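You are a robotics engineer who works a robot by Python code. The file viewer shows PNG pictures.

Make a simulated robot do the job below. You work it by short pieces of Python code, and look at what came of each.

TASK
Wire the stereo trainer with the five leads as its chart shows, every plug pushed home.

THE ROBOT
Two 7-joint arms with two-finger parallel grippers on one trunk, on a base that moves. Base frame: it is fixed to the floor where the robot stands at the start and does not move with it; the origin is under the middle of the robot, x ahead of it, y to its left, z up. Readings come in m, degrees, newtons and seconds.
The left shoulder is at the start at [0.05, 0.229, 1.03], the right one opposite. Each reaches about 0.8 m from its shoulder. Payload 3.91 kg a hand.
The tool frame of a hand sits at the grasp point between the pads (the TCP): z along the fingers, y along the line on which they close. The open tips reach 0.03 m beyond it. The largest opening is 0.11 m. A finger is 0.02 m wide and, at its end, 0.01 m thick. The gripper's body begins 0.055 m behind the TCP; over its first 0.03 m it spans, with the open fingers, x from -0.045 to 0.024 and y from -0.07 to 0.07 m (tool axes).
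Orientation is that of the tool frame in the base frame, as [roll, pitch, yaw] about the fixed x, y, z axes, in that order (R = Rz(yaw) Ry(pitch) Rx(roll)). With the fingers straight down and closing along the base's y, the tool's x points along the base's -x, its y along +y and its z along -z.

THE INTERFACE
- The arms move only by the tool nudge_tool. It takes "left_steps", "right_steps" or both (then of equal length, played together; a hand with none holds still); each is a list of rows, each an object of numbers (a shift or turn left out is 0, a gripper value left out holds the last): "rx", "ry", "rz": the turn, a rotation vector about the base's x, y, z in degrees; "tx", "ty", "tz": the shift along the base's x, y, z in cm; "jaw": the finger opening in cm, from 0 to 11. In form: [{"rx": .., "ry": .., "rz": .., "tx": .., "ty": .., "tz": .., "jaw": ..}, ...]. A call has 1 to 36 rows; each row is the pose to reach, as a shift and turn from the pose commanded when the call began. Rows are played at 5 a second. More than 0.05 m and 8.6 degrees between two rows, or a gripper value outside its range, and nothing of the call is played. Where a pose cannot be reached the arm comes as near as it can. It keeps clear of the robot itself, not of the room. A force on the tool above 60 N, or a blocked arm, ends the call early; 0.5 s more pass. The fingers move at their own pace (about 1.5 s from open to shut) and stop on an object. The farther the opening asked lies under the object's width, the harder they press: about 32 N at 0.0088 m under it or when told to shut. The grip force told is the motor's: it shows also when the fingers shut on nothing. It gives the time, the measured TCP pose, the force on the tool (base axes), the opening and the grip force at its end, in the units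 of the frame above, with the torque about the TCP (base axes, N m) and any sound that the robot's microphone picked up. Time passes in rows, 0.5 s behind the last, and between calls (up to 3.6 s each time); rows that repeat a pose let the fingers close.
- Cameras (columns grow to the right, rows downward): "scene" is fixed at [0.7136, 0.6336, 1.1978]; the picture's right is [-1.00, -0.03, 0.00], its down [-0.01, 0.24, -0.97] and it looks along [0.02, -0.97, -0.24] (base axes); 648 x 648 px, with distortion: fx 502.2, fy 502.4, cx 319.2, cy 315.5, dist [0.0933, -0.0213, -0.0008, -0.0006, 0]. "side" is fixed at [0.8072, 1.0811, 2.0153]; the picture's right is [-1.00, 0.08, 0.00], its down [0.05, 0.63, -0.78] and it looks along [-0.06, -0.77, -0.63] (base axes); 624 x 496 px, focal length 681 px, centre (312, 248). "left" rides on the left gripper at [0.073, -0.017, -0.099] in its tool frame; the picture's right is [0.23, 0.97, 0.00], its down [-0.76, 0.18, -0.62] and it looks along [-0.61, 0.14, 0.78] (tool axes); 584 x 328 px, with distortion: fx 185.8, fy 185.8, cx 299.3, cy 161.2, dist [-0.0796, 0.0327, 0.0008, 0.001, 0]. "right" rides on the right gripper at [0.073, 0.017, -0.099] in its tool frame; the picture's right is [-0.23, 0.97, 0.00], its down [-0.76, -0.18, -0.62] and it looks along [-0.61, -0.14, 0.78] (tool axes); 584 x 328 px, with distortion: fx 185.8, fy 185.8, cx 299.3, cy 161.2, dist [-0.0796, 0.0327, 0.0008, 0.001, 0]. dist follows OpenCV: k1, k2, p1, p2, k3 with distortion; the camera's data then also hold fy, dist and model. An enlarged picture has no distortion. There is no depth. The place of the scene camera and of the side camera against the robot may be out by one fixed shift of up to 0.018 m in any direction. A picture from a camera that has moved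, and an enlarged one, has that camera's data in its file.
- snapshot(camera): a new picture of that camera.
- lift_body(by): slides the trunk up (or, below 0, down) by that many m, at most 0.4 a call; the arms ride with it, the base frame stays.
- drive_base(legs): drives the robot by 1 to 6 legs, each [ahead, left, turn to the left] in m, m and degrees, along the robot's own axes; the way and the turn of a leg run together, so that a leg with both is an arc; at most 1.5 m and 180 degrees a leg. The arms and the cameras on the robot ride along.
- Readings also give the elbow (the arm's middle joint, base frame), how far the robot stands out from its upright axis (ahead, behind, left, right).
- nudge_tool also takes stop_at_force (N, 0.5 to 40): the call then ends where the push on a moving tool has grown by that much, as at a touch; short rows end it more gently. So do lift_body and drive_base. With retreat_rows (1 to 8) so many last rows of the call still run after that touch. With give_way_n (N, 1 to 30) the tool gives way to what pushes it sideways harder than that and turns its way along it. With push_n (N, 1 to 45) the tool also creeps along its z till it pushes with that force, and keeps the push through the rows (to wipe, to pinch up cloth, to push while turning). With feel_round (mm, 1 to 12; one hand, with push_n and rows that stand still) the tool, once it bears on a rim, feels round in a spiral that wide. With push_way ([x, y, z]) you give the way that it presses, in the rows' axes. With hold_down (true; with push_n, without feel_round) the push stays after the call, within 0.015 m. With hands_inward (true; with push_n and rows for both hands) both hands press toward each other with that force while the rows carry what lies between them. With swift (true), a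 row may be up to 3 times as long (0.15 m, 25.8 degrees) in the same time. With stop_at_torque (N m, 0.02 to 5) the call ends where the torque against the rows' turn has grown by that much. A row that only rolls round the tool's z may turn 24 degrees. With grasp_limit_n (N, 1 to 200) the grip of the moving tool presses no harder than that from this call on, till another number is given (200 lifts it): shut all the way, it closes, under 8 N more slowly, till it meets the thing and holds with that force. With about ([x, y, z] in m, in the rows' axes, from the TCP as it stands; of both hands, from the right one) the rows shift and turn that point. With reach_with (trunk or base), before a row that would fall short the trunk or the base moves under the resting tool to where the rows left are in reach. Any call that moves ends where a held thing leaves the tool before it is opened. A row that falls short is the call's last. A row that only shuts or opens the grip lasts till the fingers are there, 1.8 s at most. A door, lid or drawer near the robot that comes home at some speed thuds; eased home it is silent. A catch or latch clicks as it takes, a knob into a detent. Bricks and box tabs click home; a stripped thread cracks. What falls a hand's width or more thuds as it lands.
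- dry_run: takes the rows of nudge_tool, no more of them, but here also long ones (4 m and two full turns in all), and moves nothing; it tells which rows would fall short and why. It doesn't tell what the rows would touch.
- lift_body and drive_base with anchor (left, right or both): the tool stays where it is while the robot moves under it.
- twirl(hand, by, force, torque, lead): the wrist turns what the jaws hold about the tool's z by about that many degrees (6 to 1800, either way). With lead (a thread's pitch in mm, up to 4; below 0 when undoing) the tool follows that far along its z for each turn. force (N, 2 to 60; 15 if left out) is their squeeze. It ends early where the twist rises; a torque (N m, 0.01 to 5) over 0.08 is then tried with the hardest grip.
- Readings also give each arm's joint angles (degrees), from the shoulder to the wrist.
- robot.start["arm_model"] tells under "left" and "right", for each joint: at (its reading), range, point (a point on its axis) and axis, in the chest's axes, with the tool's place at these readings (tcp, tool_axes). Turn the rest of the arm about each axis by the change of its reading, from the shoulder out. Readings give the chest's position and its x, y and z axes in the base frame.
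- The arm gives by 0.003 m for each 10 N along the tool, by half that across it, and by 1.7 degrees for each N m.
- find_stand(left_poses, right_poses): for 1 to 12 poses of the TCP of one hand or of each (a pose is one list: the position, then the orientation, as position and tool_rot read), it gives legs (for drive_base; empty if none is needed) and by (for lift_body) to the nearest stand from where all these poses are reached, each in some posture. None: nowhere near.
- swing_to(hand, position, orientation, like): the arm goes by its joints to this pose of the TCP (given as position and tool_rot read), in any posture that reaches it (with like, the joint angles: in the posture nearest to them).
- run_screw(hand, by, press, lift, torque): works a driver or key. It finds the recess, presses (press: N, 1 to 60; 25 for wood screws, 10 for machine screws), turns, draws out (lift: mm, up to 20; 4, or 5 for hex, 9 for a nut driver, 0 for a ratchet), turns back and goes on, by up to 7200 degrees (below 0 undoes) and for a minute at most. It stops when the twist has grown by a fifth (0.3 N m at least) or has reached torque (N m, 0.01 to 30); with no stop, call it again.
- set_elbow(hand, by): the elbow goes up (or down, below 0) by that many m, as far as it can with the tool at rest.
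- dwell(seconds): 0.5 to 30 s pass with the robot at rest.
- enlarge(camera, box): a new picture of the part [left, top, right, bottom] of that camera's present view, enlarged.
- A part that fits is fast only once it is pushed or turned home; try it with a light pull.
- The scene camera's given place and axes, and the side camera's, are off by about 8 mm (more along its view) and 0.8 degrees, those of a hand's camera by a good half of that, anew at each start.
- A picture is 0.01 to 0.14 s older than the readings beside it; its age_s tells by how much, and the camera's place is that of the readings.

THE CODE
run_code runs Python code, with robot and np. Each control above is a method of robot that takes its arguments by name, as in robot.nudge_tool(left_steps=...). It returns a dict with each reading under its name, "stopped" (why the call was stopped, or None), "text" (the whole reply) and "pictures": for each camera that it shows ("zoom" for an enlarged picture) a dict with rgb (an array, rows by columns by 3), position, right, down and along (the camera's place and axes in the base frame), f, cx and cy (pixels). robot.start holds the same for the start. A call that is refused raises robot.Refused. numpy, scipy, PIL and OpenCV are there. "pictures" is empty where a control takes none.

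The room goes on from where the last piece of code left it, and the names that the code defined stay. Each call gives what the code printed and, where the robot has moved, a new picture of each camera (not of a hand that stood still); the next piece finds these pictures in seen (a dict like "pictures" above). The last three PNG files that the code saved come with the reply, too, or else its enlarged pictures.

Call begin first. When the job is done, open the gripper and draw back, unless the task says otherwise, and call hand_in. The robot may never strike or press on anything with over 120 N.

Request:
begin()

```text
The code runs in /workdir/runs/start0.
time: 0.0
left_position: [0.4636, 0.127, 1.1354]
left_tool_rot: [-179.9, 0.0, -179.8]
left_force: [-0.2, 0.2, 1.0]
left_wrist_torque: [0.0, -0.01, 0.02]
left_finger_gap: 0.1099
left_gripper_force: 0.0
left_joint angles: [123.0, 23.6, -85.6, 71.5, -64.9, 115.2, -125.2]
left_elbow: [0.2955, 0.3357, 1.1883]
right_position: [0.3247, -0.1343, 1.1889]
right_tool_rot: [179.9, 0.0, 179.9]
right_force: [-0.5, -0.6, 0.5]
right_wrist_torque: [0.03, 0.01, -0.04]
right_finger_gap: 0.11
right_gripper_force: 0.0
right_joint angles: [140.1, 32.6, -87.6, 91.1, -43.6, 115.2, -109.5]
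right_elbow: [0.2229, -0.3779, 1.2397]
trunk travel left (down, up): [-0.25, 0.253]
robot x, y, heading: [0.001, -0.0004, 0.3]
stands out: [0.511, 0.295, 0.4, 0.441]
chest position: [0.0008, 0.0012, 1.0315]
chest axes: [[1.0, 0.0, 0.0], [0.0, 1.0, 0.0], [0.0, 0.0, 1.0]]
at 0 s; pictures: scene, right, left, side
```

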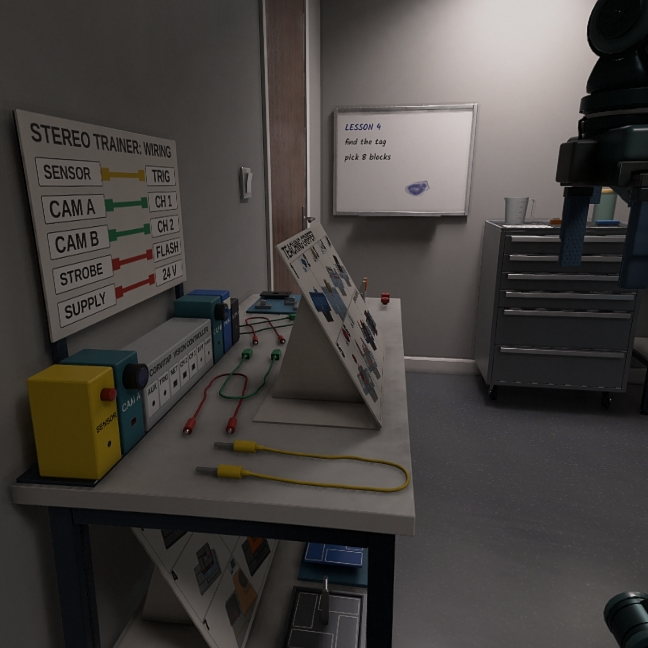

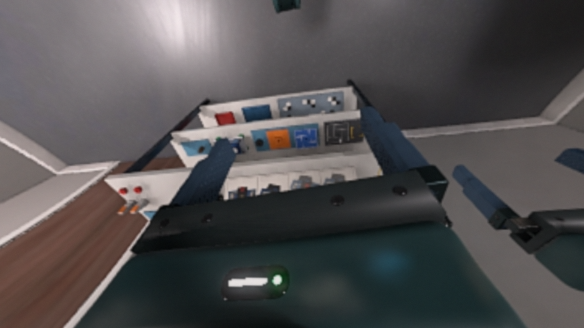

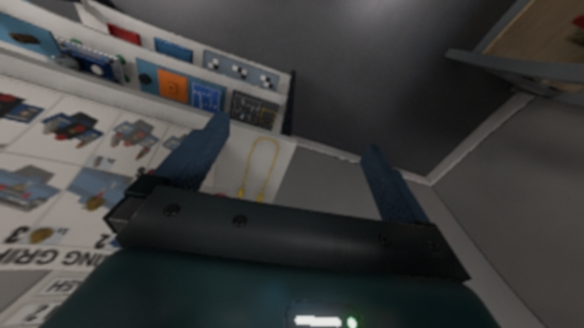

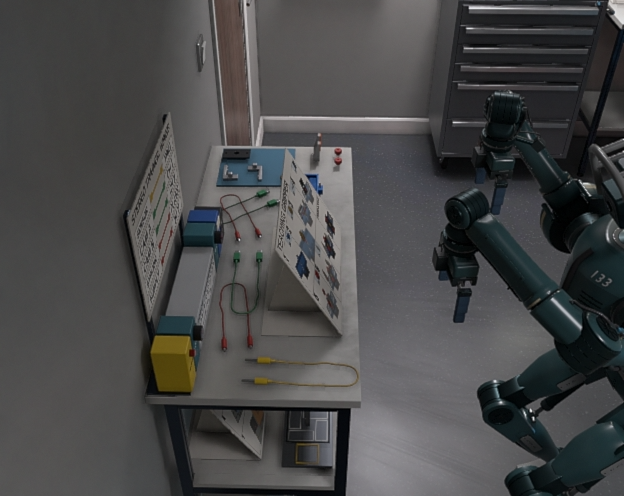

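```python
import json
print({k:(v if k not in('pictures',) else list(v)) for k,v in robot.start.items()})
for c,p in robot.start['pictures'].items():
    print(c,{k:v for k,v in p.items() if k!='rgb'})
r=robot.enlarge(camera='scene',box=[0,90,260,350])
r=robot.enlarge(camera='scene',box=[10,280,270,540])
r=robot.enlarge(camera='side',box=[130,170,380,420])
```

```text
{'stopped': None, 'text': 'time: 0.0\nleft_position: [0.4636, 0.127, 1.1354]\nleft_tool_rot: [-179.9, 0.0, -179.8]\nleft_force: [-0.2, 0.2, 1.0]\nleft_wrist_torque: [0.0, -0.01, 0.02]\nleft_finger_gap: 0.1099\nleft_gripper_force: 0.0\nleft_joint angles: [123.0, 23.6, -85.6, 71.5, -64.9, 115.2, -125.2]\nleft_elbow: [0.2955, 0.3357, 1.1883]\nright_position: [0.3247, -0.1343, 1.1889]\nright_tool_rot: [179.9, 0.0, 179.9]\nright_force: [-0.5, -0.6, 0.5]\nright_wrist_torque: [0.03, 0.01, -0.04]\nright_finger_gap: 0.11\nright_gripper_force: 0.0\nright_joint angles: [140.1, 32.6, -87.6, 91.1, -43.6, 115.2, -109.5]\nright_elbow: [0.2229, -0.3779, 1.2397]\ntrunk travel left (down, up): [-0.25, 0.253]\nrobot x, y, heading: [0.001, -0.0004, 0.3]\nstands out: [0.511, 0.295, 0.4, 0.441]\nchest position: [0.0008, 0.0012, 1.0315]\nchest axes: [[1.0, 0.0, 0.0], [0.0, 1.0, 0.0], [0.0, 0.0, 1.0]]', 'time': 0.0, 'left_position': [0.4636, 0.127, 1.1354], 'left_tool_rot': [-179.9, 0.0, -179.8], 'left_force': [-0.2, 0.2, 1.0], 'left_wrist_torque': [0.0, -0.01, 0.02], 'left_finger_gap': 0.1099, 'left_gripper_force': 0.0, 'left_joint angles': [123.0, 23.6, -85.6, 71.5, -64.9, 115.2, -125.2], 'left_elbow': [0.2955, 0.3357, 1.1883], 'right_position': [0.3247, -0.1343, 1.1889], 'right_tool_rot': [179.9, 0.0, 179.9], 'right_force': [-0.5, -0.6, 0.5], 'right_wrist_torque': [0.03, 0.01, -0.04], 'right_finger_gap': 0.11, 'right_gripper_force':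 0.0, 'right_joint angles': [140.1, 32.6, -87.6, 91.1, -43.6, 115.2, -109.5], 'right_elbow': [0.2229, -0.3779, 1.2397], 'trunk travel left (down, up)': [-0.25, 0.253], 'robot x, y, heading': [0.001, -0.0004, 0.3], 'stands out': [0.511, 0.295, 0.4, 0.441], 'chest position': [0.0008, 0.0012, 1.0315], 'chest axes': [[1.0, 0.0, 0.0], [0.0, 1.0, 0.0], [0.0, 0.0, 1.0]], 'pictures': ['scene', 'right', 'left', 'side'], 'arm_model': {'left': {'at': [122.99, 23.64, -85.63, 71.45, -64.93, 115.16, -125.24], 'range': [[-66.0, 170.0], [-23.0, 147.0], [-147.0, 147.0], [2.0, 144.0], [-164.0, 164.0], [-115.0, 115.0], [-172.0, 172.0]], 'point': [[0.05, 0.1646, 0.0], [0.05, 0.229, 0.0], [0.1215, 0.2663, 0.0464], [0.2941, 0.3351, 0.1603], [0.357, 0.2776, 0.2088], [0.4637, 0.1269, 0.2956], [0.4637, 0.1269, 0.2406]], 'axis': [[0.0, -1.0, 0.0], [-0.5445, 0.0, 0.8388], [-0.7684, -0.401, -0.4988], [0.5685, -0.0698, -0.8197], [-0.523, 0.7384, -0.4257], [0.816, 0.578, -0.0001], [-0.0002, 0.0005, 1.0]], 'slides': [False, False, False, False, False, False, False], 'tcp': [0.4637, 0.1269, 0.1056], 'tool_axes': [[-1.0, -0.0013, -0.0002], [-0.0013, 1.0, -0.0005], [0.0002, -0.0005, -1.0]]}, 'right': {'at': [140.09, 32.57, -87.63, 91.1, -43.63, 115.16, -109.55], 'range': [[-66.0, 170.0], [-23.0, 147.0], [-147.0, 147.0], [2.0, 144.0], [-164.0, 164.0], [-115.0, 115.0], [-172.0, 172.0]], 'point': [[0.05, -0.1646, 0.0], [0.05, -0.229, 0.0], [0.1003, -0.2791, 0.0601], [0.2239, -0.379, 0.2092], [0.2639, -0.3077, 0.2632], [0.3257, -0.1338, 0.3502], [0.3258, -0.1338, 0.2952]], 'axis': [[0.0, -1.0, 0.0], [0.767, 0.0, -0.6416], [0.5407, -0.5384, 0.6464], [-0.7806, -0.0348, 0.624], [0.303, 0.8522, 0.4266], [-0.9422, 0.3351, -0.0001], [0.0006, 0.0014, -1.0]], 'slides': [False, False, False, False, False, False, False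], 'tcp': [0.3258, -0.1336, 0.1602], 'tool_axes': [[-1.0, 0.0005, -0.0006], [0.0005, 1.0, 0.0014], [0.0006, 0.0014, -1.0]]}}}
scene {'position': array([0.7136, 0.6336, 1.1978]), 'right': array([-0.9997, -0.0257,  0.    ]), 'down': array([-0.0062,  0.2427, -0.9701]), 'along': array([ 0.0249, -0.9698, -0.2428]), 'f': 502.2, 'cx': 319.2, 'cy': 315.5, 'fy': 502.4, 'dist': array([ 0.0933, -0.0213, -0.0008, -0.0006,  0.    ]), 'model': 'radial', 'age_s': 0.074}
right {'position': array([ 0.2533, -0.1184,  1.2892]), 'right': array([ 2.275e-01,  9.737e-01, -5.000e-04]), 'down': array([ 0.7615, -0.1777,  0.6234]), 'along': array([ 0.6069, -0.1422, -0.7819]), 'f': 185.8, 'cx': 299.3, 'cy': 161.2, 'fy': 185.8, 'dist': array([-0.0796,  0.0327,  0.0008,  0.001 ,  0.    ]), 'model': 'radial', 'age_s': 0.031}
left {'position': array([0.3907, 0.1097, 1.2356]), 'right': array([-2.293e-01,  9.734e-01, -3.000e-04]), 'down': array([0.7605, 0.1794, 0.624 ]), 'along': array([ 0.6074,  0.1428, -0.7815]), 'f': 185.8, 'cx': 299.3, 'cy': 161.2, 'fy': 185.8, 'dist': array([-0.0796,  0.0327,  0.0008,  0.001 ,  0.    ]), 'model': 'radial', 'age_s': 0.045}
side {'position': array([0.8072, 1.0811, 2.0153]), 'right': array([-0.9968,  0.0801,  0.    ]), 'down': array([ 0.0505,  0.6288, -0.7759]), 'along': array([-0.0622, -0.7734, -0.6308]), 'f': 681.4, 'cx': 312.0, 'cy': 248.0, 'age_s': 0.105}
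at 0 s; pictures: 002_zoom.png, 003_zoom.png, 004_zoom.png
```

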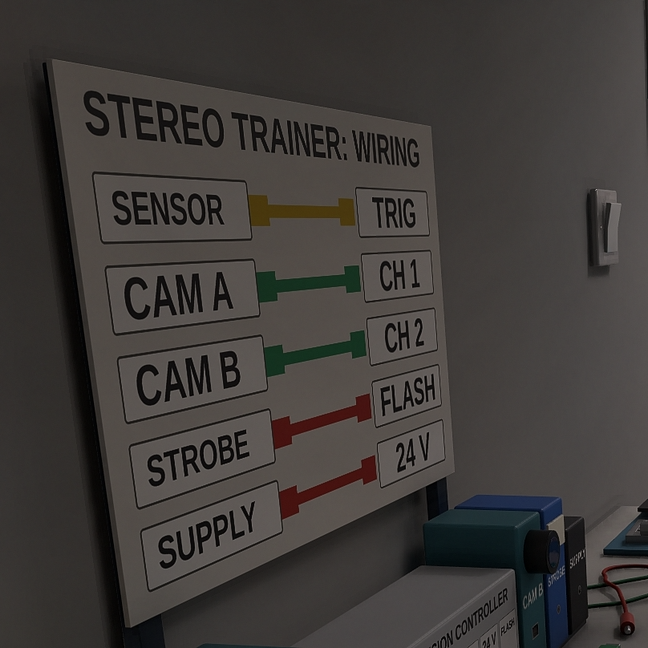

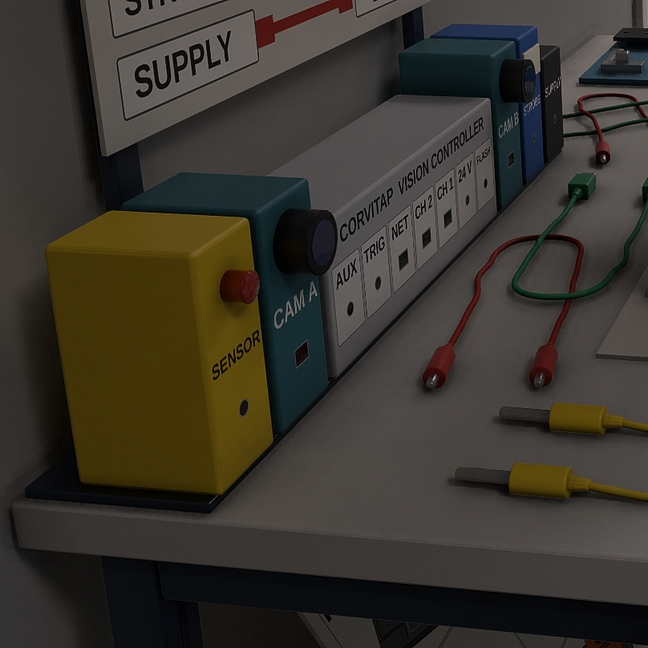

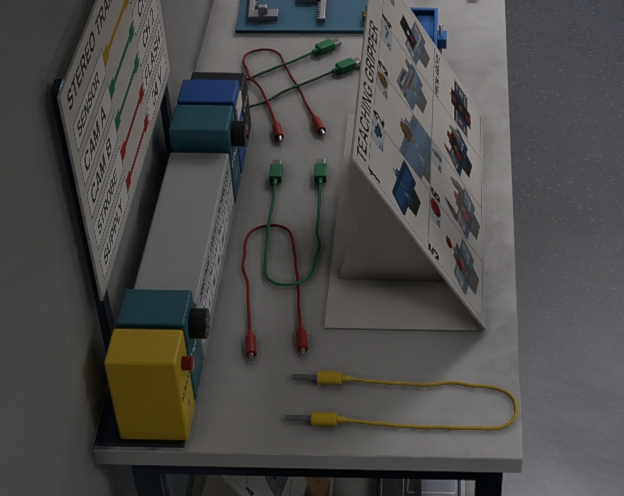

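```python
import cv2, numpy as np
from PIL import Image
from scipy.spatial.transform import Rotation as Rot
np.set_printoptions(precision=4,suppress=True,linewidth=150)
def ray(p,u,v):
    fx=p['f']; fy=p.get('fy',fx)
    if 'dist' in p and p['dist'] is not None and np.any(p['dist']):
        K=np.array([[fx,0,p['cx']],[0,fy,p['cy']],[0,0,1.]])
        x,y=cv2.undistortPointsIter(np.array([[[u,v]]],float),K,np.array(p['dist'],float),None,None,(3,100,1e-10))[0,0]
    else: x=(u-p['cx'])/fx; y=(v-p['cy'])/fy
    d=x*np.array(p['right'])+y*np.array(p['down'])+np.array(p['along'])
    return np.array(p['position'],float), d/np.linalg.norm(d)
def proj(p,X):
    X=np.atleast_2d(X)-np.array(p['position'])
    C=np.stack([X@p['right'],X@p['down'],X@p['along']],1)
    fx=p['f']; fy=p.get('fy',fx)
    K=np.array([[fx,0,p['cx']],[0,fy,p['cy']],[0,0,1.]])
    D=np.array(p['dist'],float) if 'dist' in p and p['dist'] is not None else np.zeros(5)
    return cv2.projectPoints(C,np.zeros(3),np.zeros(3),K,D)[0][:,0].squeeze()
def tri(obs):
    A=np.zeros((3,3));b=np.zeros(3)
    rs=[ray(*o) for o in obs]
    for o,d in rs:
        M=np.eye(3)-np.outer(d,d);A+=M;b+=M@o
    X=np.linalg.solve(A,b)
    return X,[round(float(np.linalg.norm(np.cross(X-o,d)))*1000,1) for o,d in rs]
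def onplane(p,u,v,ax,val):
    o,d=ray(p,u,v); return o+d*(val-o[ax])/d[ax]
def save(rgb,name,gain=1.0,gamma=1.0,scale=1):
    a=np.clip((rgb/255.0*gain)**gamma,0,1)*255
    im=Image.fromarray(a.astype(np.uint8))
    if scale!=1: im=im.resize((int(im.width*scale),int(im.height*scale)),Image.BICUBIC)
    im.save(name)
def zoom(cam,box,name=None,gain=1.0,gamma=0.8,scale=1):
    p=robot.enlarge(camera=cam,box=[int(x) for x in box])['pictures']['zoom']
    if name: save(p['rgb'],name,gain,gamma,scale)
    return p
S0=robot.start['pictures']['scene']; D0=robot.start['pictures']['side']
za=zoom('scene',[135,305,245,415],'a.png',1.5,scale=1.5)
zb=zoom('scene',[170,400,270,500],'b.png',1.5,scale=1.5)
zc=zoom('scene',[205,285,315,395],'c.png',1.5,scale=1.5)
print({k:v for k,v in za.items() if k!='rgb'})
```

```text
{'position': array([0.7136, 0.6336, 1.1978]), 'right': array([-0.9997, -0.0257,  0.    ]), 'down': array([-0.0062,  0.2427, -0.9701]), 'along': array([ 0.0249, -0.9698, -0.2428]), 'f': 2975.2, 'cx': 1081.3, 'cy': 61.7, 'age_s': 0.074}
at 0 s; pictures: a.png, b.png, c.png
```

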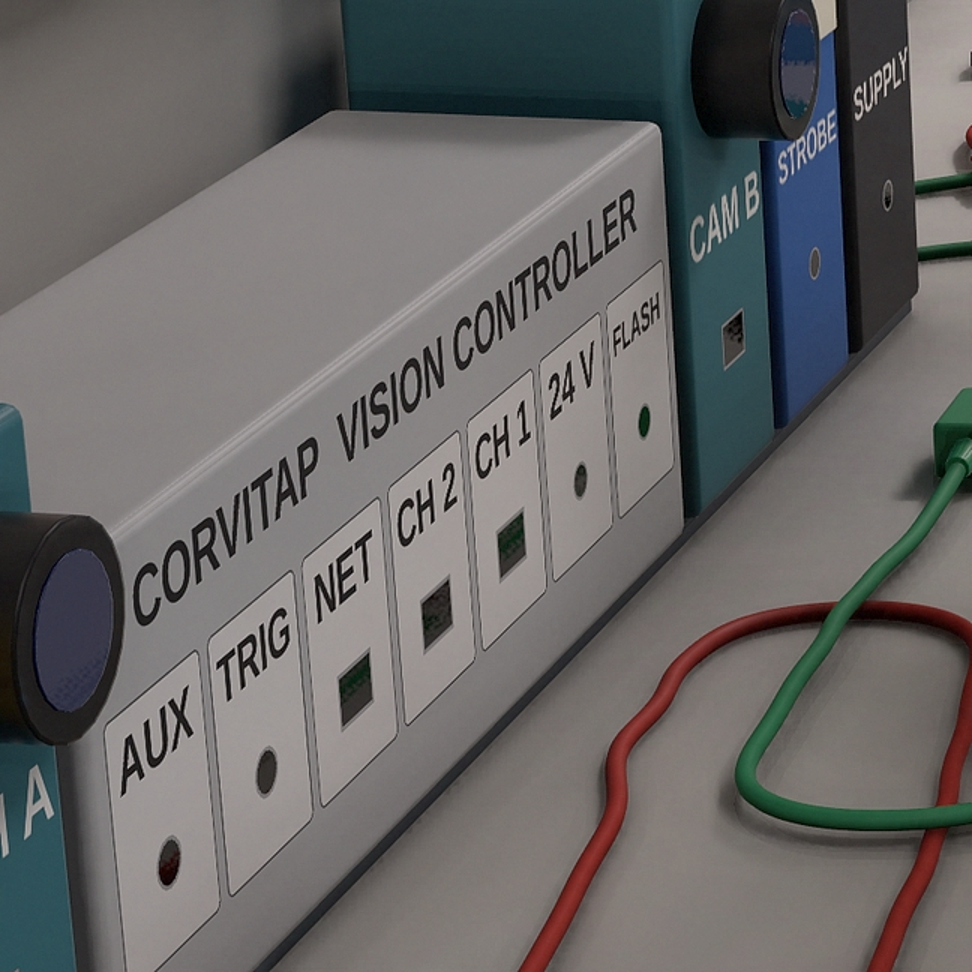

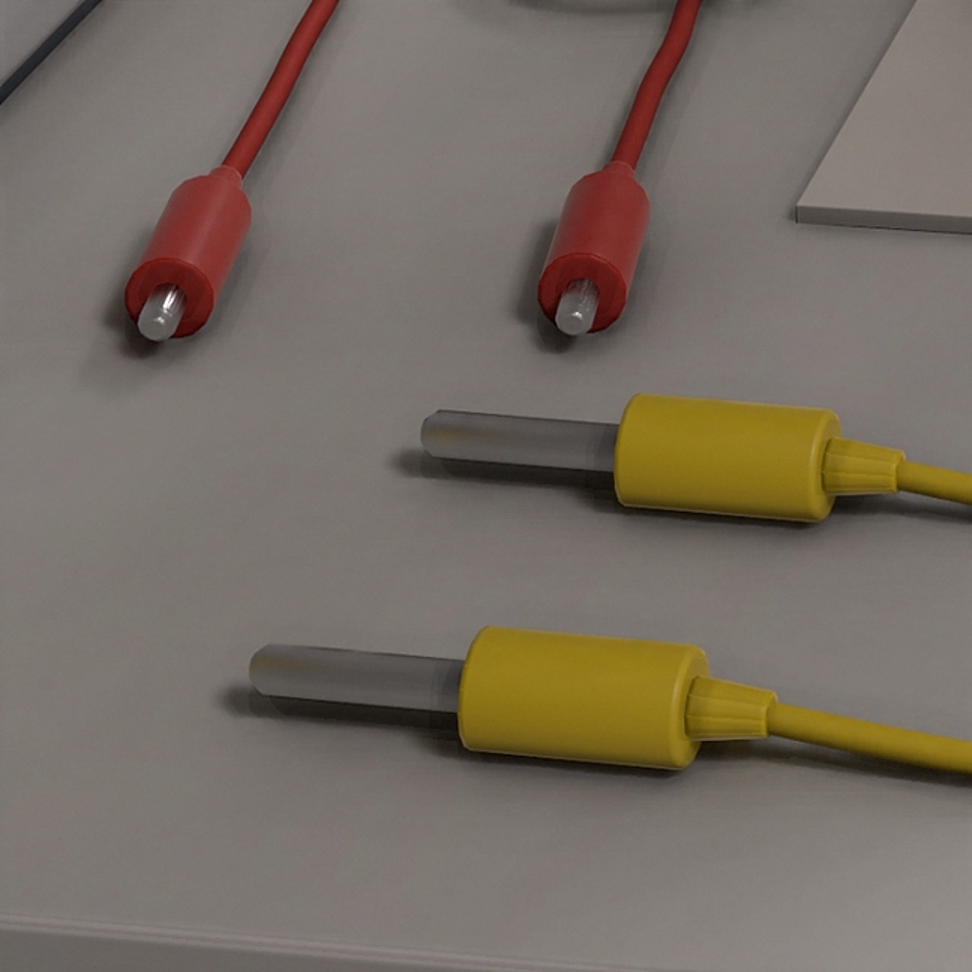

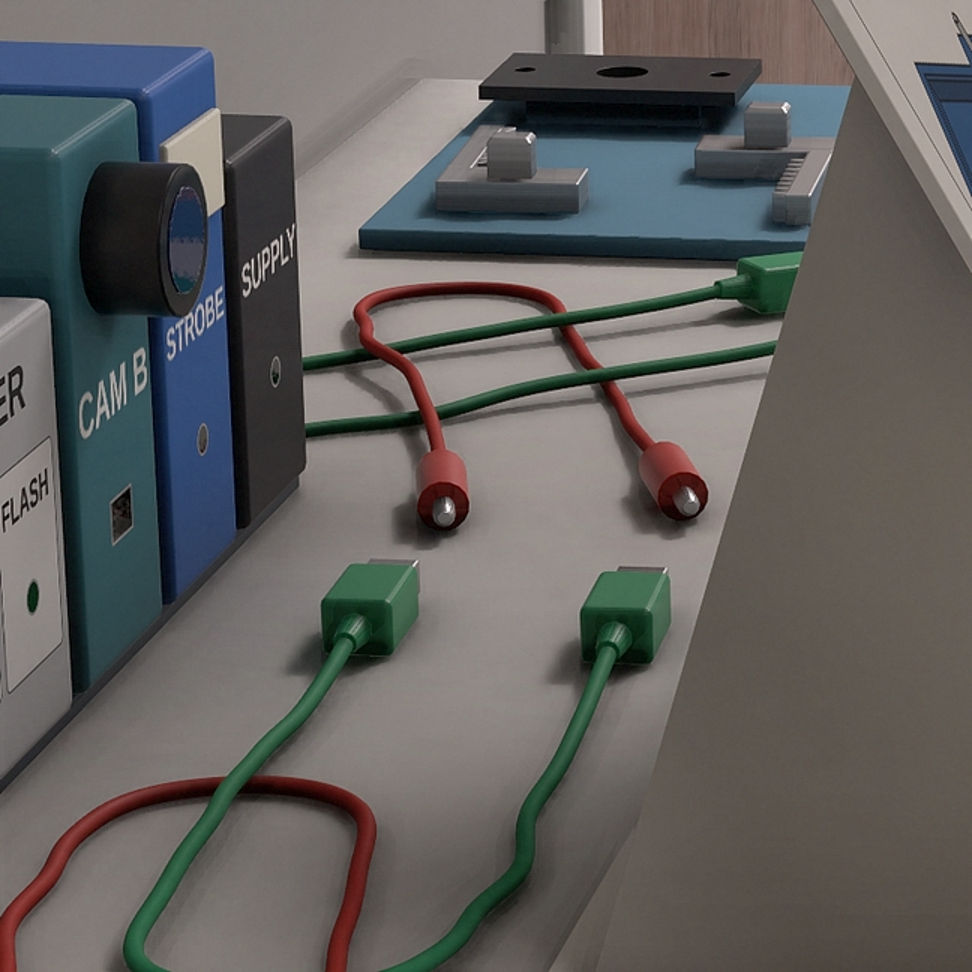

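```python
zd=zoom('side',[145,300,275,403],'a.png',1.3,scale=1.5)
ze=zoom('side',[180,180,310,283],'b.png',1.3,scale=1.5)
zf=zoom('side',[230,130,380,350],'c.png',1.3,scale=1.5)
for z in (zd,ze,zf): print(z['rgb'].shape,z['f'],z['cx'],z['cy'])
```

```text
(496, 624, 3) 3270.6 801.6 -248.8
(496, 624, 3) 3270.6 633.6 327.2
(496, 624, 3) 1536.2 327.8 266.0
at 0 s; pictures: a.png, b.png, c.png
```

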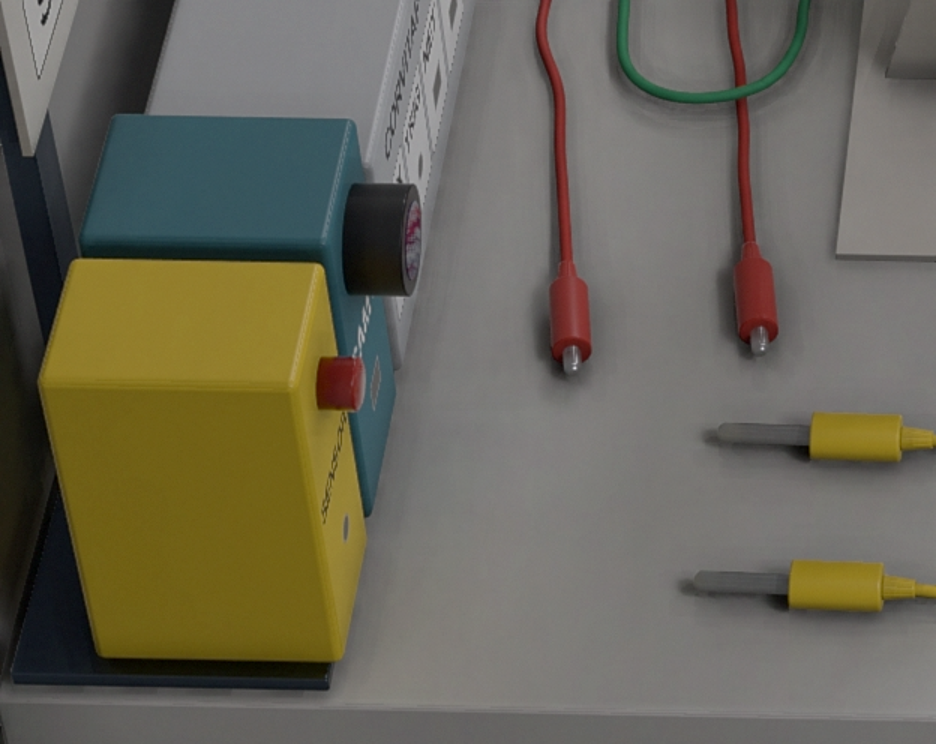

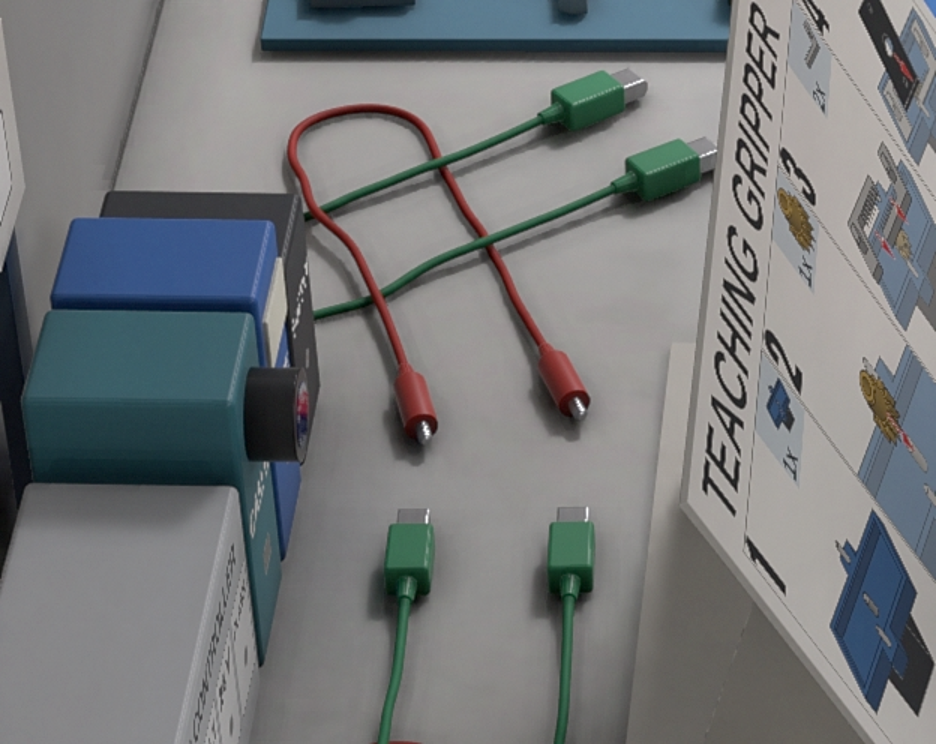

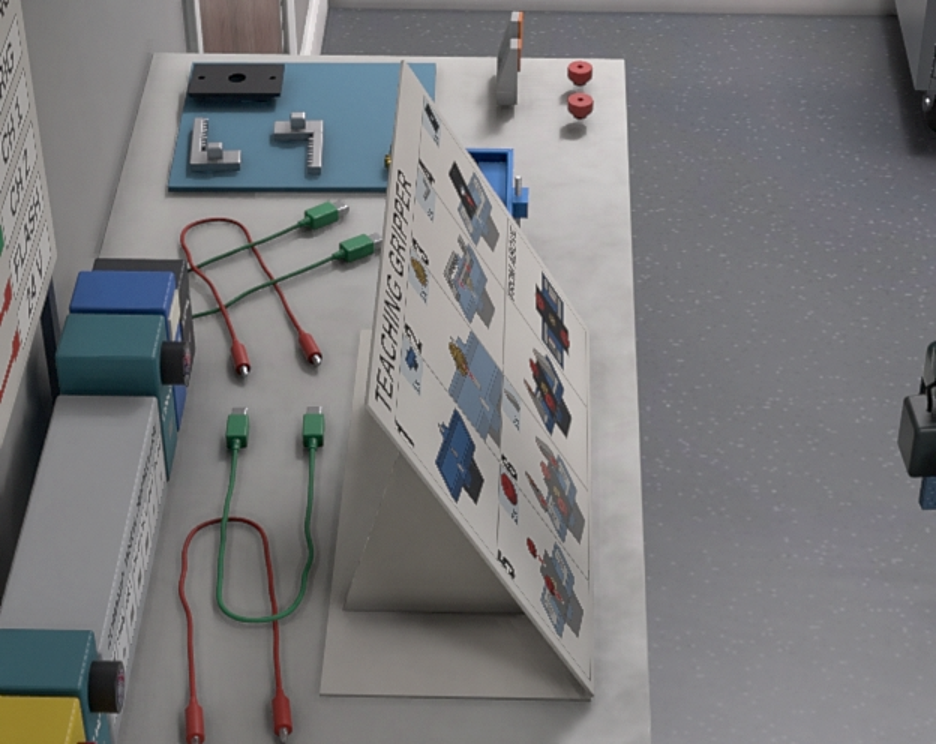

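```python
def T(name,*obs,s=1.5):
    X,e=tri([(p,u/s,v/s) for p,u,v in obs]); print(name,X,e); return X
T('red1 L tip',(zb,158,324),(zd,572,367))
T('red1 R tip',(zb,573,318),(zd,759,348))
T('yel near tip',(zb,250,670),(zd,695,580))
T('yel far tip',(zb,422,434),(zd,718,433))
T('yel near body front',(zb,462,690),(zd,790,585))
T('yel near body back',(zb,697,708),(zd,883,587))
T('poster base corner',(zb,797,207),(zd,837,255))
T('red2 L tip',(zc,445,513),(ze,425,436))
T('red2 R tip',(zc,690,503),(ze,581,410))
T('g1 L boot',(zc,352,632),(ze,407,586))
T('g1 R boot',(zc,613,636),(ze,570,584))
T('g2 far boot',(zc,718,290),(ze,541,118))
T('camB sock',(zc,122,515),(ze,267,553))
T('camB lens',(zc,188,240),(ze,302,415))
T('supply top corner',(zc,290,118),(ze,299,194))
T('poster top near',(S0,276,246),(D0,271.5,249),s=1)
T('poster top far',(S0,318,221),(D0,286,149),s=1)
T('poster bot near',(S0,381,428),(D0,343,335),s=1)
T('table corner near front',(S0,415,518),(D0,361,402),s=1)
T('table corner far front',(S0,401,298),(D0,352,148),s=1)
T('sensor top',(S0,86,381),(D0,185.5,353.5),s=1)
T('sensor sock',(S0,109,443),(D0,193,373),s=1)
T('chart top near',(S0,15,110),(D0,128,211),s=1)
T('chart bot near',(S0,52,342),(D0,149,321),s=1)
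T('chart top far',(S0,176,141),(D0,170,115),s=1)
```

```text
red1 L tip [0.9114 0.0319 0.8829] [8.7, 8.7]
red1 R tip [0.8538 0.0337 0.8866] [7.7, 7.7]
yel near tip [0.8741 0.122  0.8854] [7.8, 7.8]
yel far tip [0.8666 0.067  0.8868] [7.9, 7.9]
yel near body front [0.8465 0.1301 0.8888] [7.0, 7.0]
yel near body back [0.8189 0.1343 0.8898] [7.2, 7.2]
poster base corner [ 0.8291 -0.0037  0.8857] [7.3, 7.3]
red2 L tip [ 0.8783 -0.3506  0.8898] [9.0, 9.0]
red2 R tip [ 0.8212 -0.3591  0.8907] [8.1, 8.1]
g1 L boot [ 0.8852 -0.266   0.8891] [8.4, 8.4]
g1 R boot [ 0.8276 -0.2577  0.8922] [7.8, 7.8]
g2 far boot [ 0.832  -0.5445  0.8947] [9.0, 9.0]
camB sock [ 0.9314 -0.2544  0.918 ] [9.2, 9.2]
camB lens [ 0.9144 -0.254   0.9781] [8.8, 8.8]
supply top corner [ 0.9182 -0.388   0.9753] [9.2, 9.2]
poster top near [ 0.7946 -0.016   1.1256] [8.7, 8.7]
poster top far [ 0.748  -0.3942  1.1354] [5.7, 5.7]
poster bot near [0.6494 0.0187 0.8906] [2.0, 2.0]
table corner near front [0.6362 0.215  0.8988] [1.4, 1.4]
table corner far front [ 0.5229 -0.7814  0.8966] [7.1, 7.1]
sensor top [0.9788 0.1366 0.9964] [8.1, 8.1]
sensor sock [0.9738 0.1133 0.9113] [9.3, 9.3]
chart top near [1.0621 0.0366 1.2754] [2.5, 2.5]
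chart bot near [1.0562 0.0554 1.0136] [8.9, 8.9]
chart top far [ 1.0073 -0.3318  1.277 ] [10.1, 10.1]
at 0 s; pictures: none, as the robot has not moved
```

```python
z1=zoom('side',[420,80,624,340],'a.png',1.5,0.7,scale=1.8)
z2=zoom('scene',[448,0,648,300],'b.png',2,0.6,scale=1.4)
z3=zoom('side',[420,300,624,496],'c.png',1.5,0.7,scale=1.5)
```

```text
at 0 s; pictures: a.png, b.png, c.png
```

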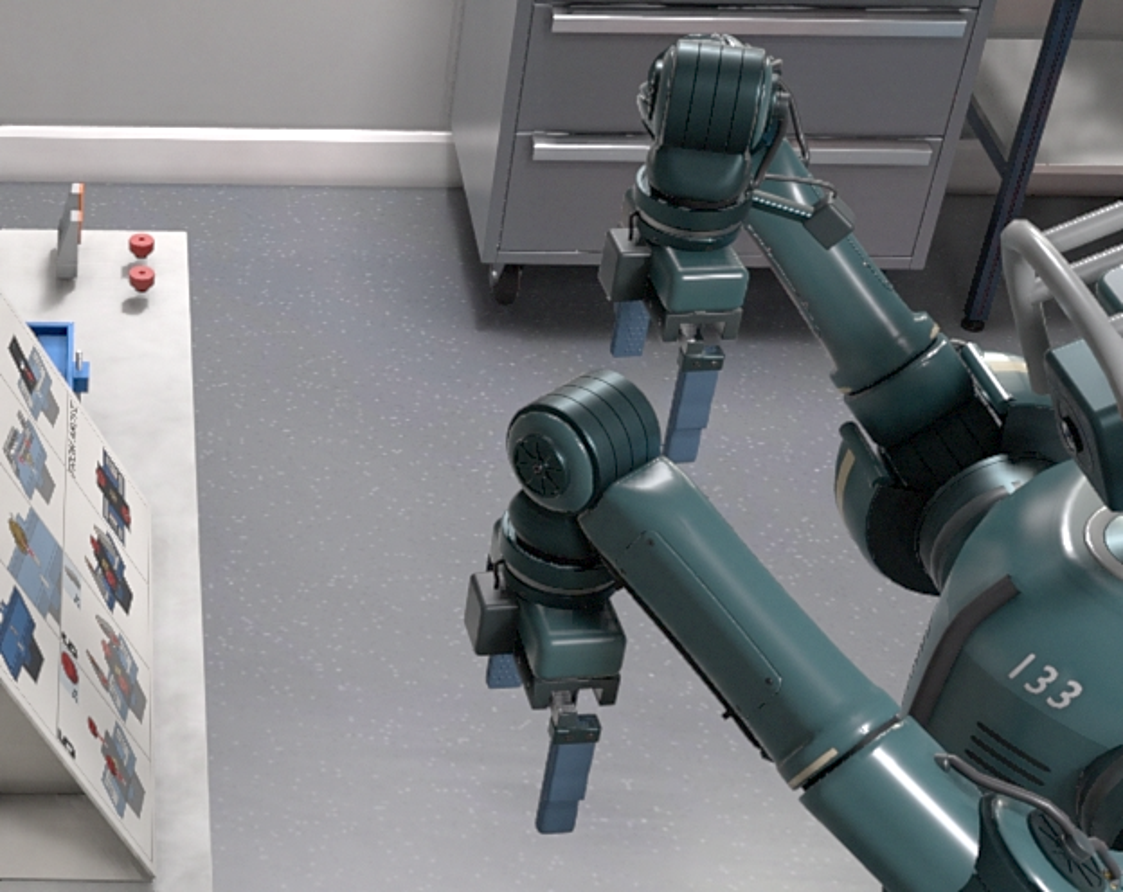

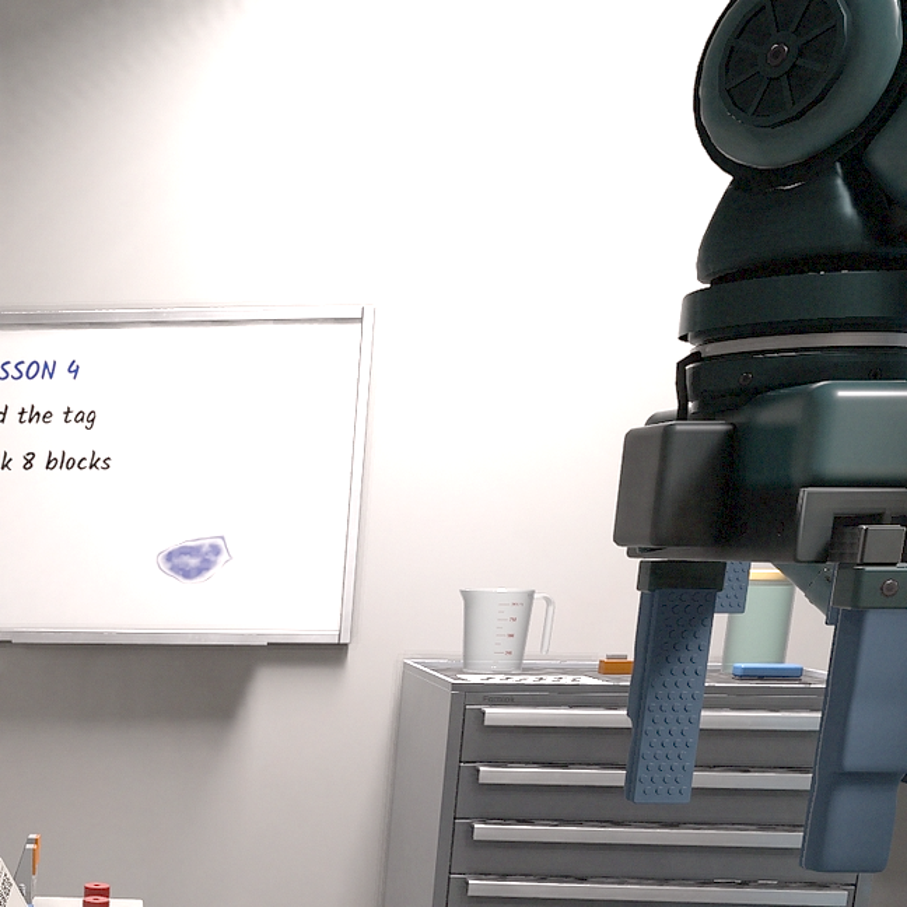

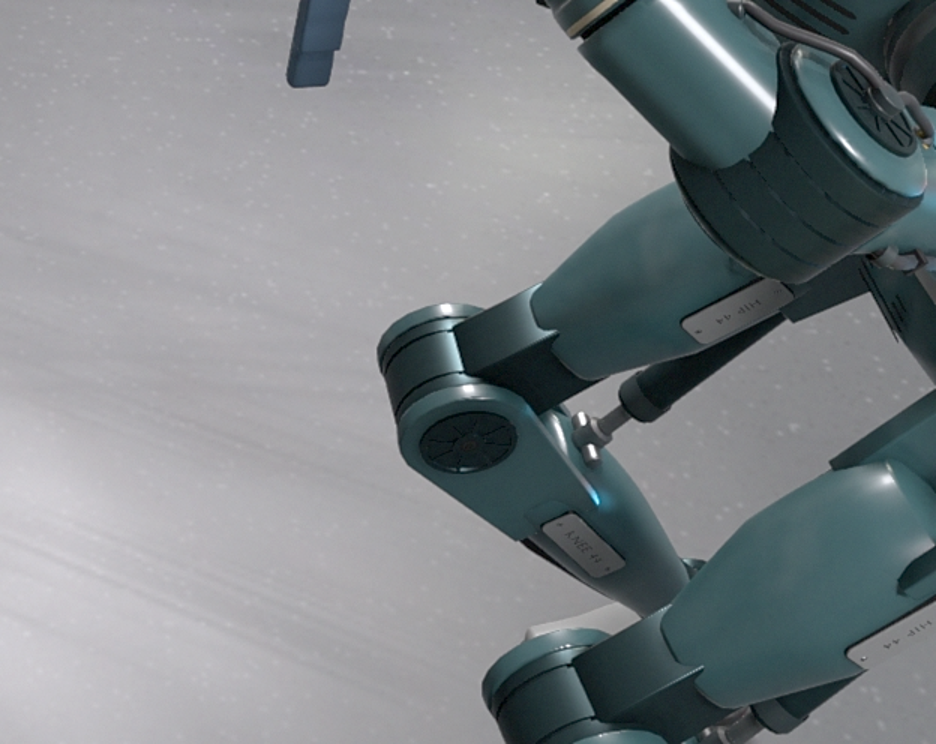

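```python
r=robot.lift_body(by=0.25); print(r['text'])
```

```text
time: 3.7
left_position: [0.4638, 0.1266, 1.3854]
left_tool_rot: [-179.9, 0.0, -179.8]
left_force: [0.4, 1.6, 0.1]
left_wrist_torque: [0.0, 0.0, -0.03]
left_finger_gap: 0.1099
left_gripper_force: 0.0
left_joint angles: [123.0, 23.6, -85.5, 71.3, -65.0, 115.3, -125.3]
left_elbow: [0.2939, 0.3378, 1.4388]
right_position: [0.3253, -0.1333, 1.4398]
right_tool_rot: [179.9, 0.0, 179.8]
right_force: [0.0, -0.2, -0.1]
right_wrist_torque: [0.0, -0.04, 0.0]
right_finger_gap: 0.11
right_gripper_force: 0.0
right_joint angles: [140.1, 32.5, -87.6, 91.0, -43.6, 115.2, -109.5]
right_elbow: [0.224, -0.3782, 1.4891]
trunk travel left (down, up): [-0.5, 0.003]
robot x, y, heading: [0.001, -0.0004, 0.3]
stands out: [0.511, 0.295, 0.4, 0.441]
chest position: [0.0001, 0.0001, 1.2791]
chest axes: [[1.0, 0.0, -0.0001], [0.0, 1.0, 0.0], [0.0001, 0.0, 1.0]]
at 4 s; pictures: scene, right, left, side
```

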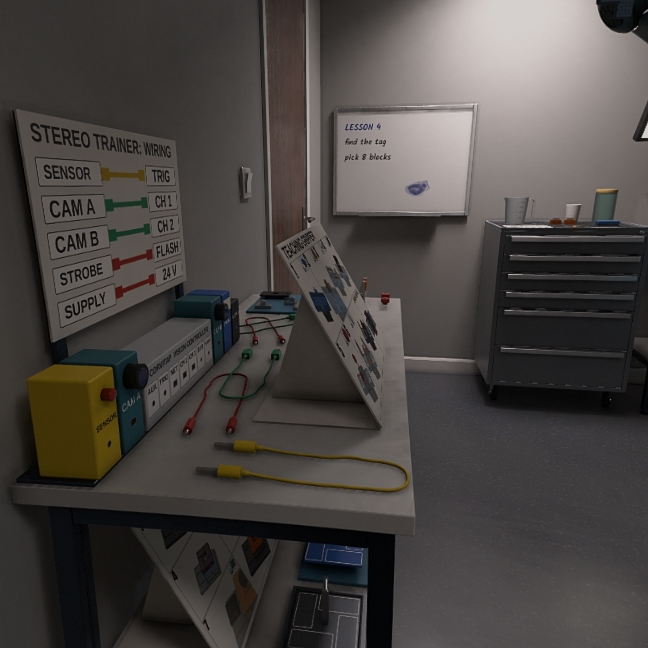

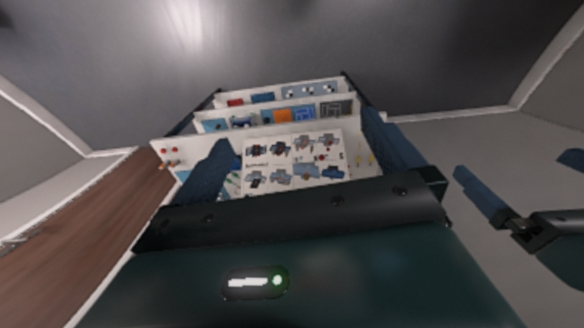

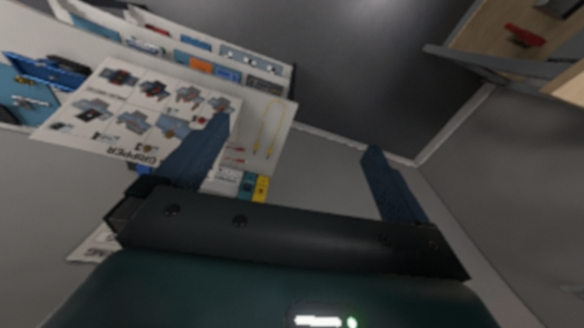

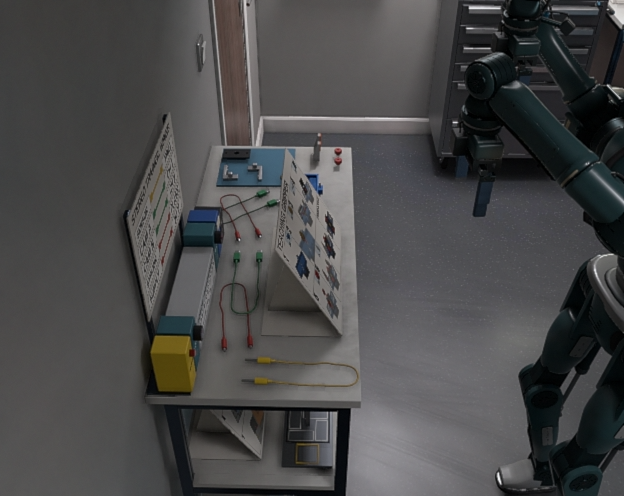

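```python
ST=dict(r)
def upd(r):
    global ST
    ST={**ST,**{k:v for k,v in r.items() if k!='pictures'}}
    return r
def pose(h):
    return np.array(ST[h+'_position'],float), Rot.from_euler('xyz',ST[h+'_tool_rot'],degrees=True)
def brief(r,h=None):
    hs=[h] if h else ['left','right']
    print('t',r['time'],'stopped:',r['stopped'])
    for h in hs:
        print(' ',h,r[h+'_position'],r[h+'_tool_rot'],'F',r[h+'_force'],'gap',r[h+'_finger_gap'],'gf',r[h+'_gripper_force'],'q',r[h+'_joint angles'],'elb',r[h+'_elbow'])
    known=('time','left_','right_','trunk','robot x','stands','chest')
    for l in r['text'].split('\n'):
        if not l.startswith(known): print('  #',l)
def mkrows(dp,rv,jaw=None,step=0.03,rstep=6,n=None,hold=0):
    dp=np.array(dp,float); rv=np.array(rv,float)
    if n is None: n=max(1,int(np.ceil(np.linalg.norm(dp)/step)),int(np.ceil(np.linalg.norm(rv)/rstep)))
    rows=[]
    for i in list(range(1,n+1))+[n]*hold:
        s=i/n
        d=dict(tx=dp[0]*s*100,ty=dp[1]*s*100,tz=dp[2]*s*100,rx=rv[0]*s,ry=rv[1]*s,rz=rv[2]*s)
        d={k:float(v) for k,v in d.items()}
        if jaw is not None: d['jaw']=float(jaw)
        rows.append(d)
    return rows
def delta(h,pos=None,R=None):
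    p0,R0=pose(h)
    dp=np.zeros(3) if pos is None else np.array(pos)-p0
    rv=np.zeros(3) if R is None else (R*R0.inv()).as_rotvec(degrees=True)
    return dp,rv
def rel(h,dp,rv=(0,0,0),jaw=None,step=0.03,rstep=6,n=None,hold=0,quiet=False,**kw):
    rows=mkrows(dp,rv,jaw,step,rstep,n,hold)
    r=upd(robot.nudge_tool(**{h+'_steps':rows},**kw))
    if not quiet or r['stopped']: brief(r,h)
    return r
def go(h,pos=None,R=None,**kw):
    dp,rv=delta(h,pos,R); return rel(h,dp,rv,**kw)
def dry(h,pos=None,R=None,step=0.04):
    dp,rv=delta(h,pos,R)
    r=robot.dry_run(**{h+'_steps':mkrows(dp,rv,step=step,rstep=8)}); print(r['text']); return r
D=seen['side']
print('toe',onplane(D,497,478,2,0.04))
print('bench front near',onplane(D,361,402,2,0.885),'far',onplane(D,352,148,2,0.885))
print('bench front near S',onplane(S0,415,518,2,0.885),'far',onplane(S0,401,298,2,0.885))
print(robot.dry_run(left_steps=[{'tx':20,'tz':-10}])['text'])
print(list(ST))
```

```text
toe [ 0.1085 -0.1125  0.04  ]
bench front near [0.6355 0.2041 0.885 ] far [ 0.527  -0.8015  0.885 ]
bench front near S [0.6312 0.1959 0.885 ] far [ 0.5082 -0.8359  0.885 ]
left hand would fall short: row 1 (row 1: the arm is stretched; short by 0.059 m and 0.0 degrees; no clear posture reaches the last pose from here; it does with the base 0.1 m ahead and 0.0 to the left; it does with the tool turned by [0.0, -30.0, 0.0] degrees about the base axes; with reach_with the robot looks for a place from which the rows are in reach)
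['stopped', 'text', 'time', 'left_position', 'left_tool_rot', 'left_force', 'left_wrist_torque', 'left_finger_gap', 'left_gripper_force', 'left_joint angles', 'left_elbow', 'right_position', 'right_tool_rot', 'right_force', 'right_wrist_torque', 'right_finger_gap', 'right_gripper_force', 'right_joint angles', 'right_elbow', 'trunk travel left (down, up)', 'robot x, y, heading', 'stands out', 'chest position', 'chest axes', 'pictures']
at 4 s; pictures: scene, side
```

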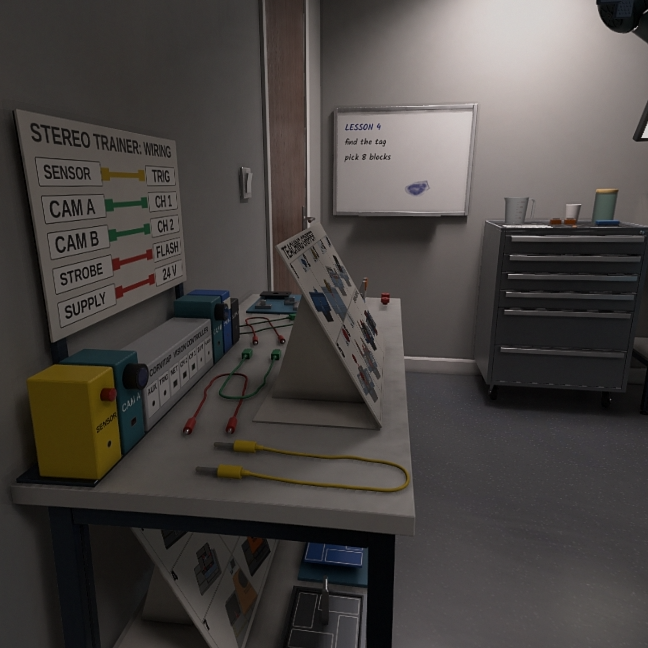

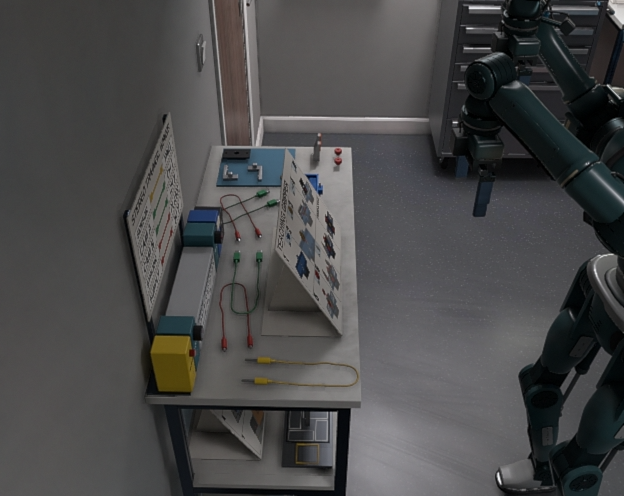

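```python
r=upd(robot.drive_base(legs=[[0,0,-6.8],[0.34,-0.08,0]],stop_at_force=15)); print(r['text'])
```

```text
time: 15.2
left_position: [0.796, -0.0421, 1.3873]
left_tool_rot: [179.9, 0.0, 173.4]
left_force: [-0.7, 0.5, 0.7]
left_wrist_torque: [0.01, 0.01, -0.02]
left_finger_gap: 0.1099
left_gripper_force: 0.1
left_joint angles: [123.0, 23.6, -85.5, 71.2, -65.0, 115.3, -125.3]
left_elbow: [0.6514, 0.1821, 1.4415]
right_position: [0.6281, -0.2838, 1.441]
right_tool_rot: [180.0, -0.1, 173.2]
right_force: [-0.2, -0.5, 0.5]
right_wrist_torque: [0.04, 0.02, 0.02]
right_finger_gap: 0.11
right_gripper_force: 0.0
right_joint angles: [140.2, 32.5, -87.6, 90.9, -43.6, 115.3, -109.6]
right_elbow: [0.4981, -0.515, 1.4844]
trunk travel left (down, up): [-0.499, 0.004]
robot x, y, heading: [0.321, -0.1155, -6.7]
stands out: [0.511, 0.295, 0.4, 0.441]
chest position: [0.3185, -0.1137, 1.2798]
chest axes: [[0.9931, -0.1171, 0.0], [0.1171, 0.9931, 0.0], [0.0, 0.0, 1.0]]
stops so far: 1
stopped in leg 2: the robot was blocked (the scanner: something stands in the base's way); the commanded pose is now the measured one
at 15 s; pictures: scene, right, left, side
```

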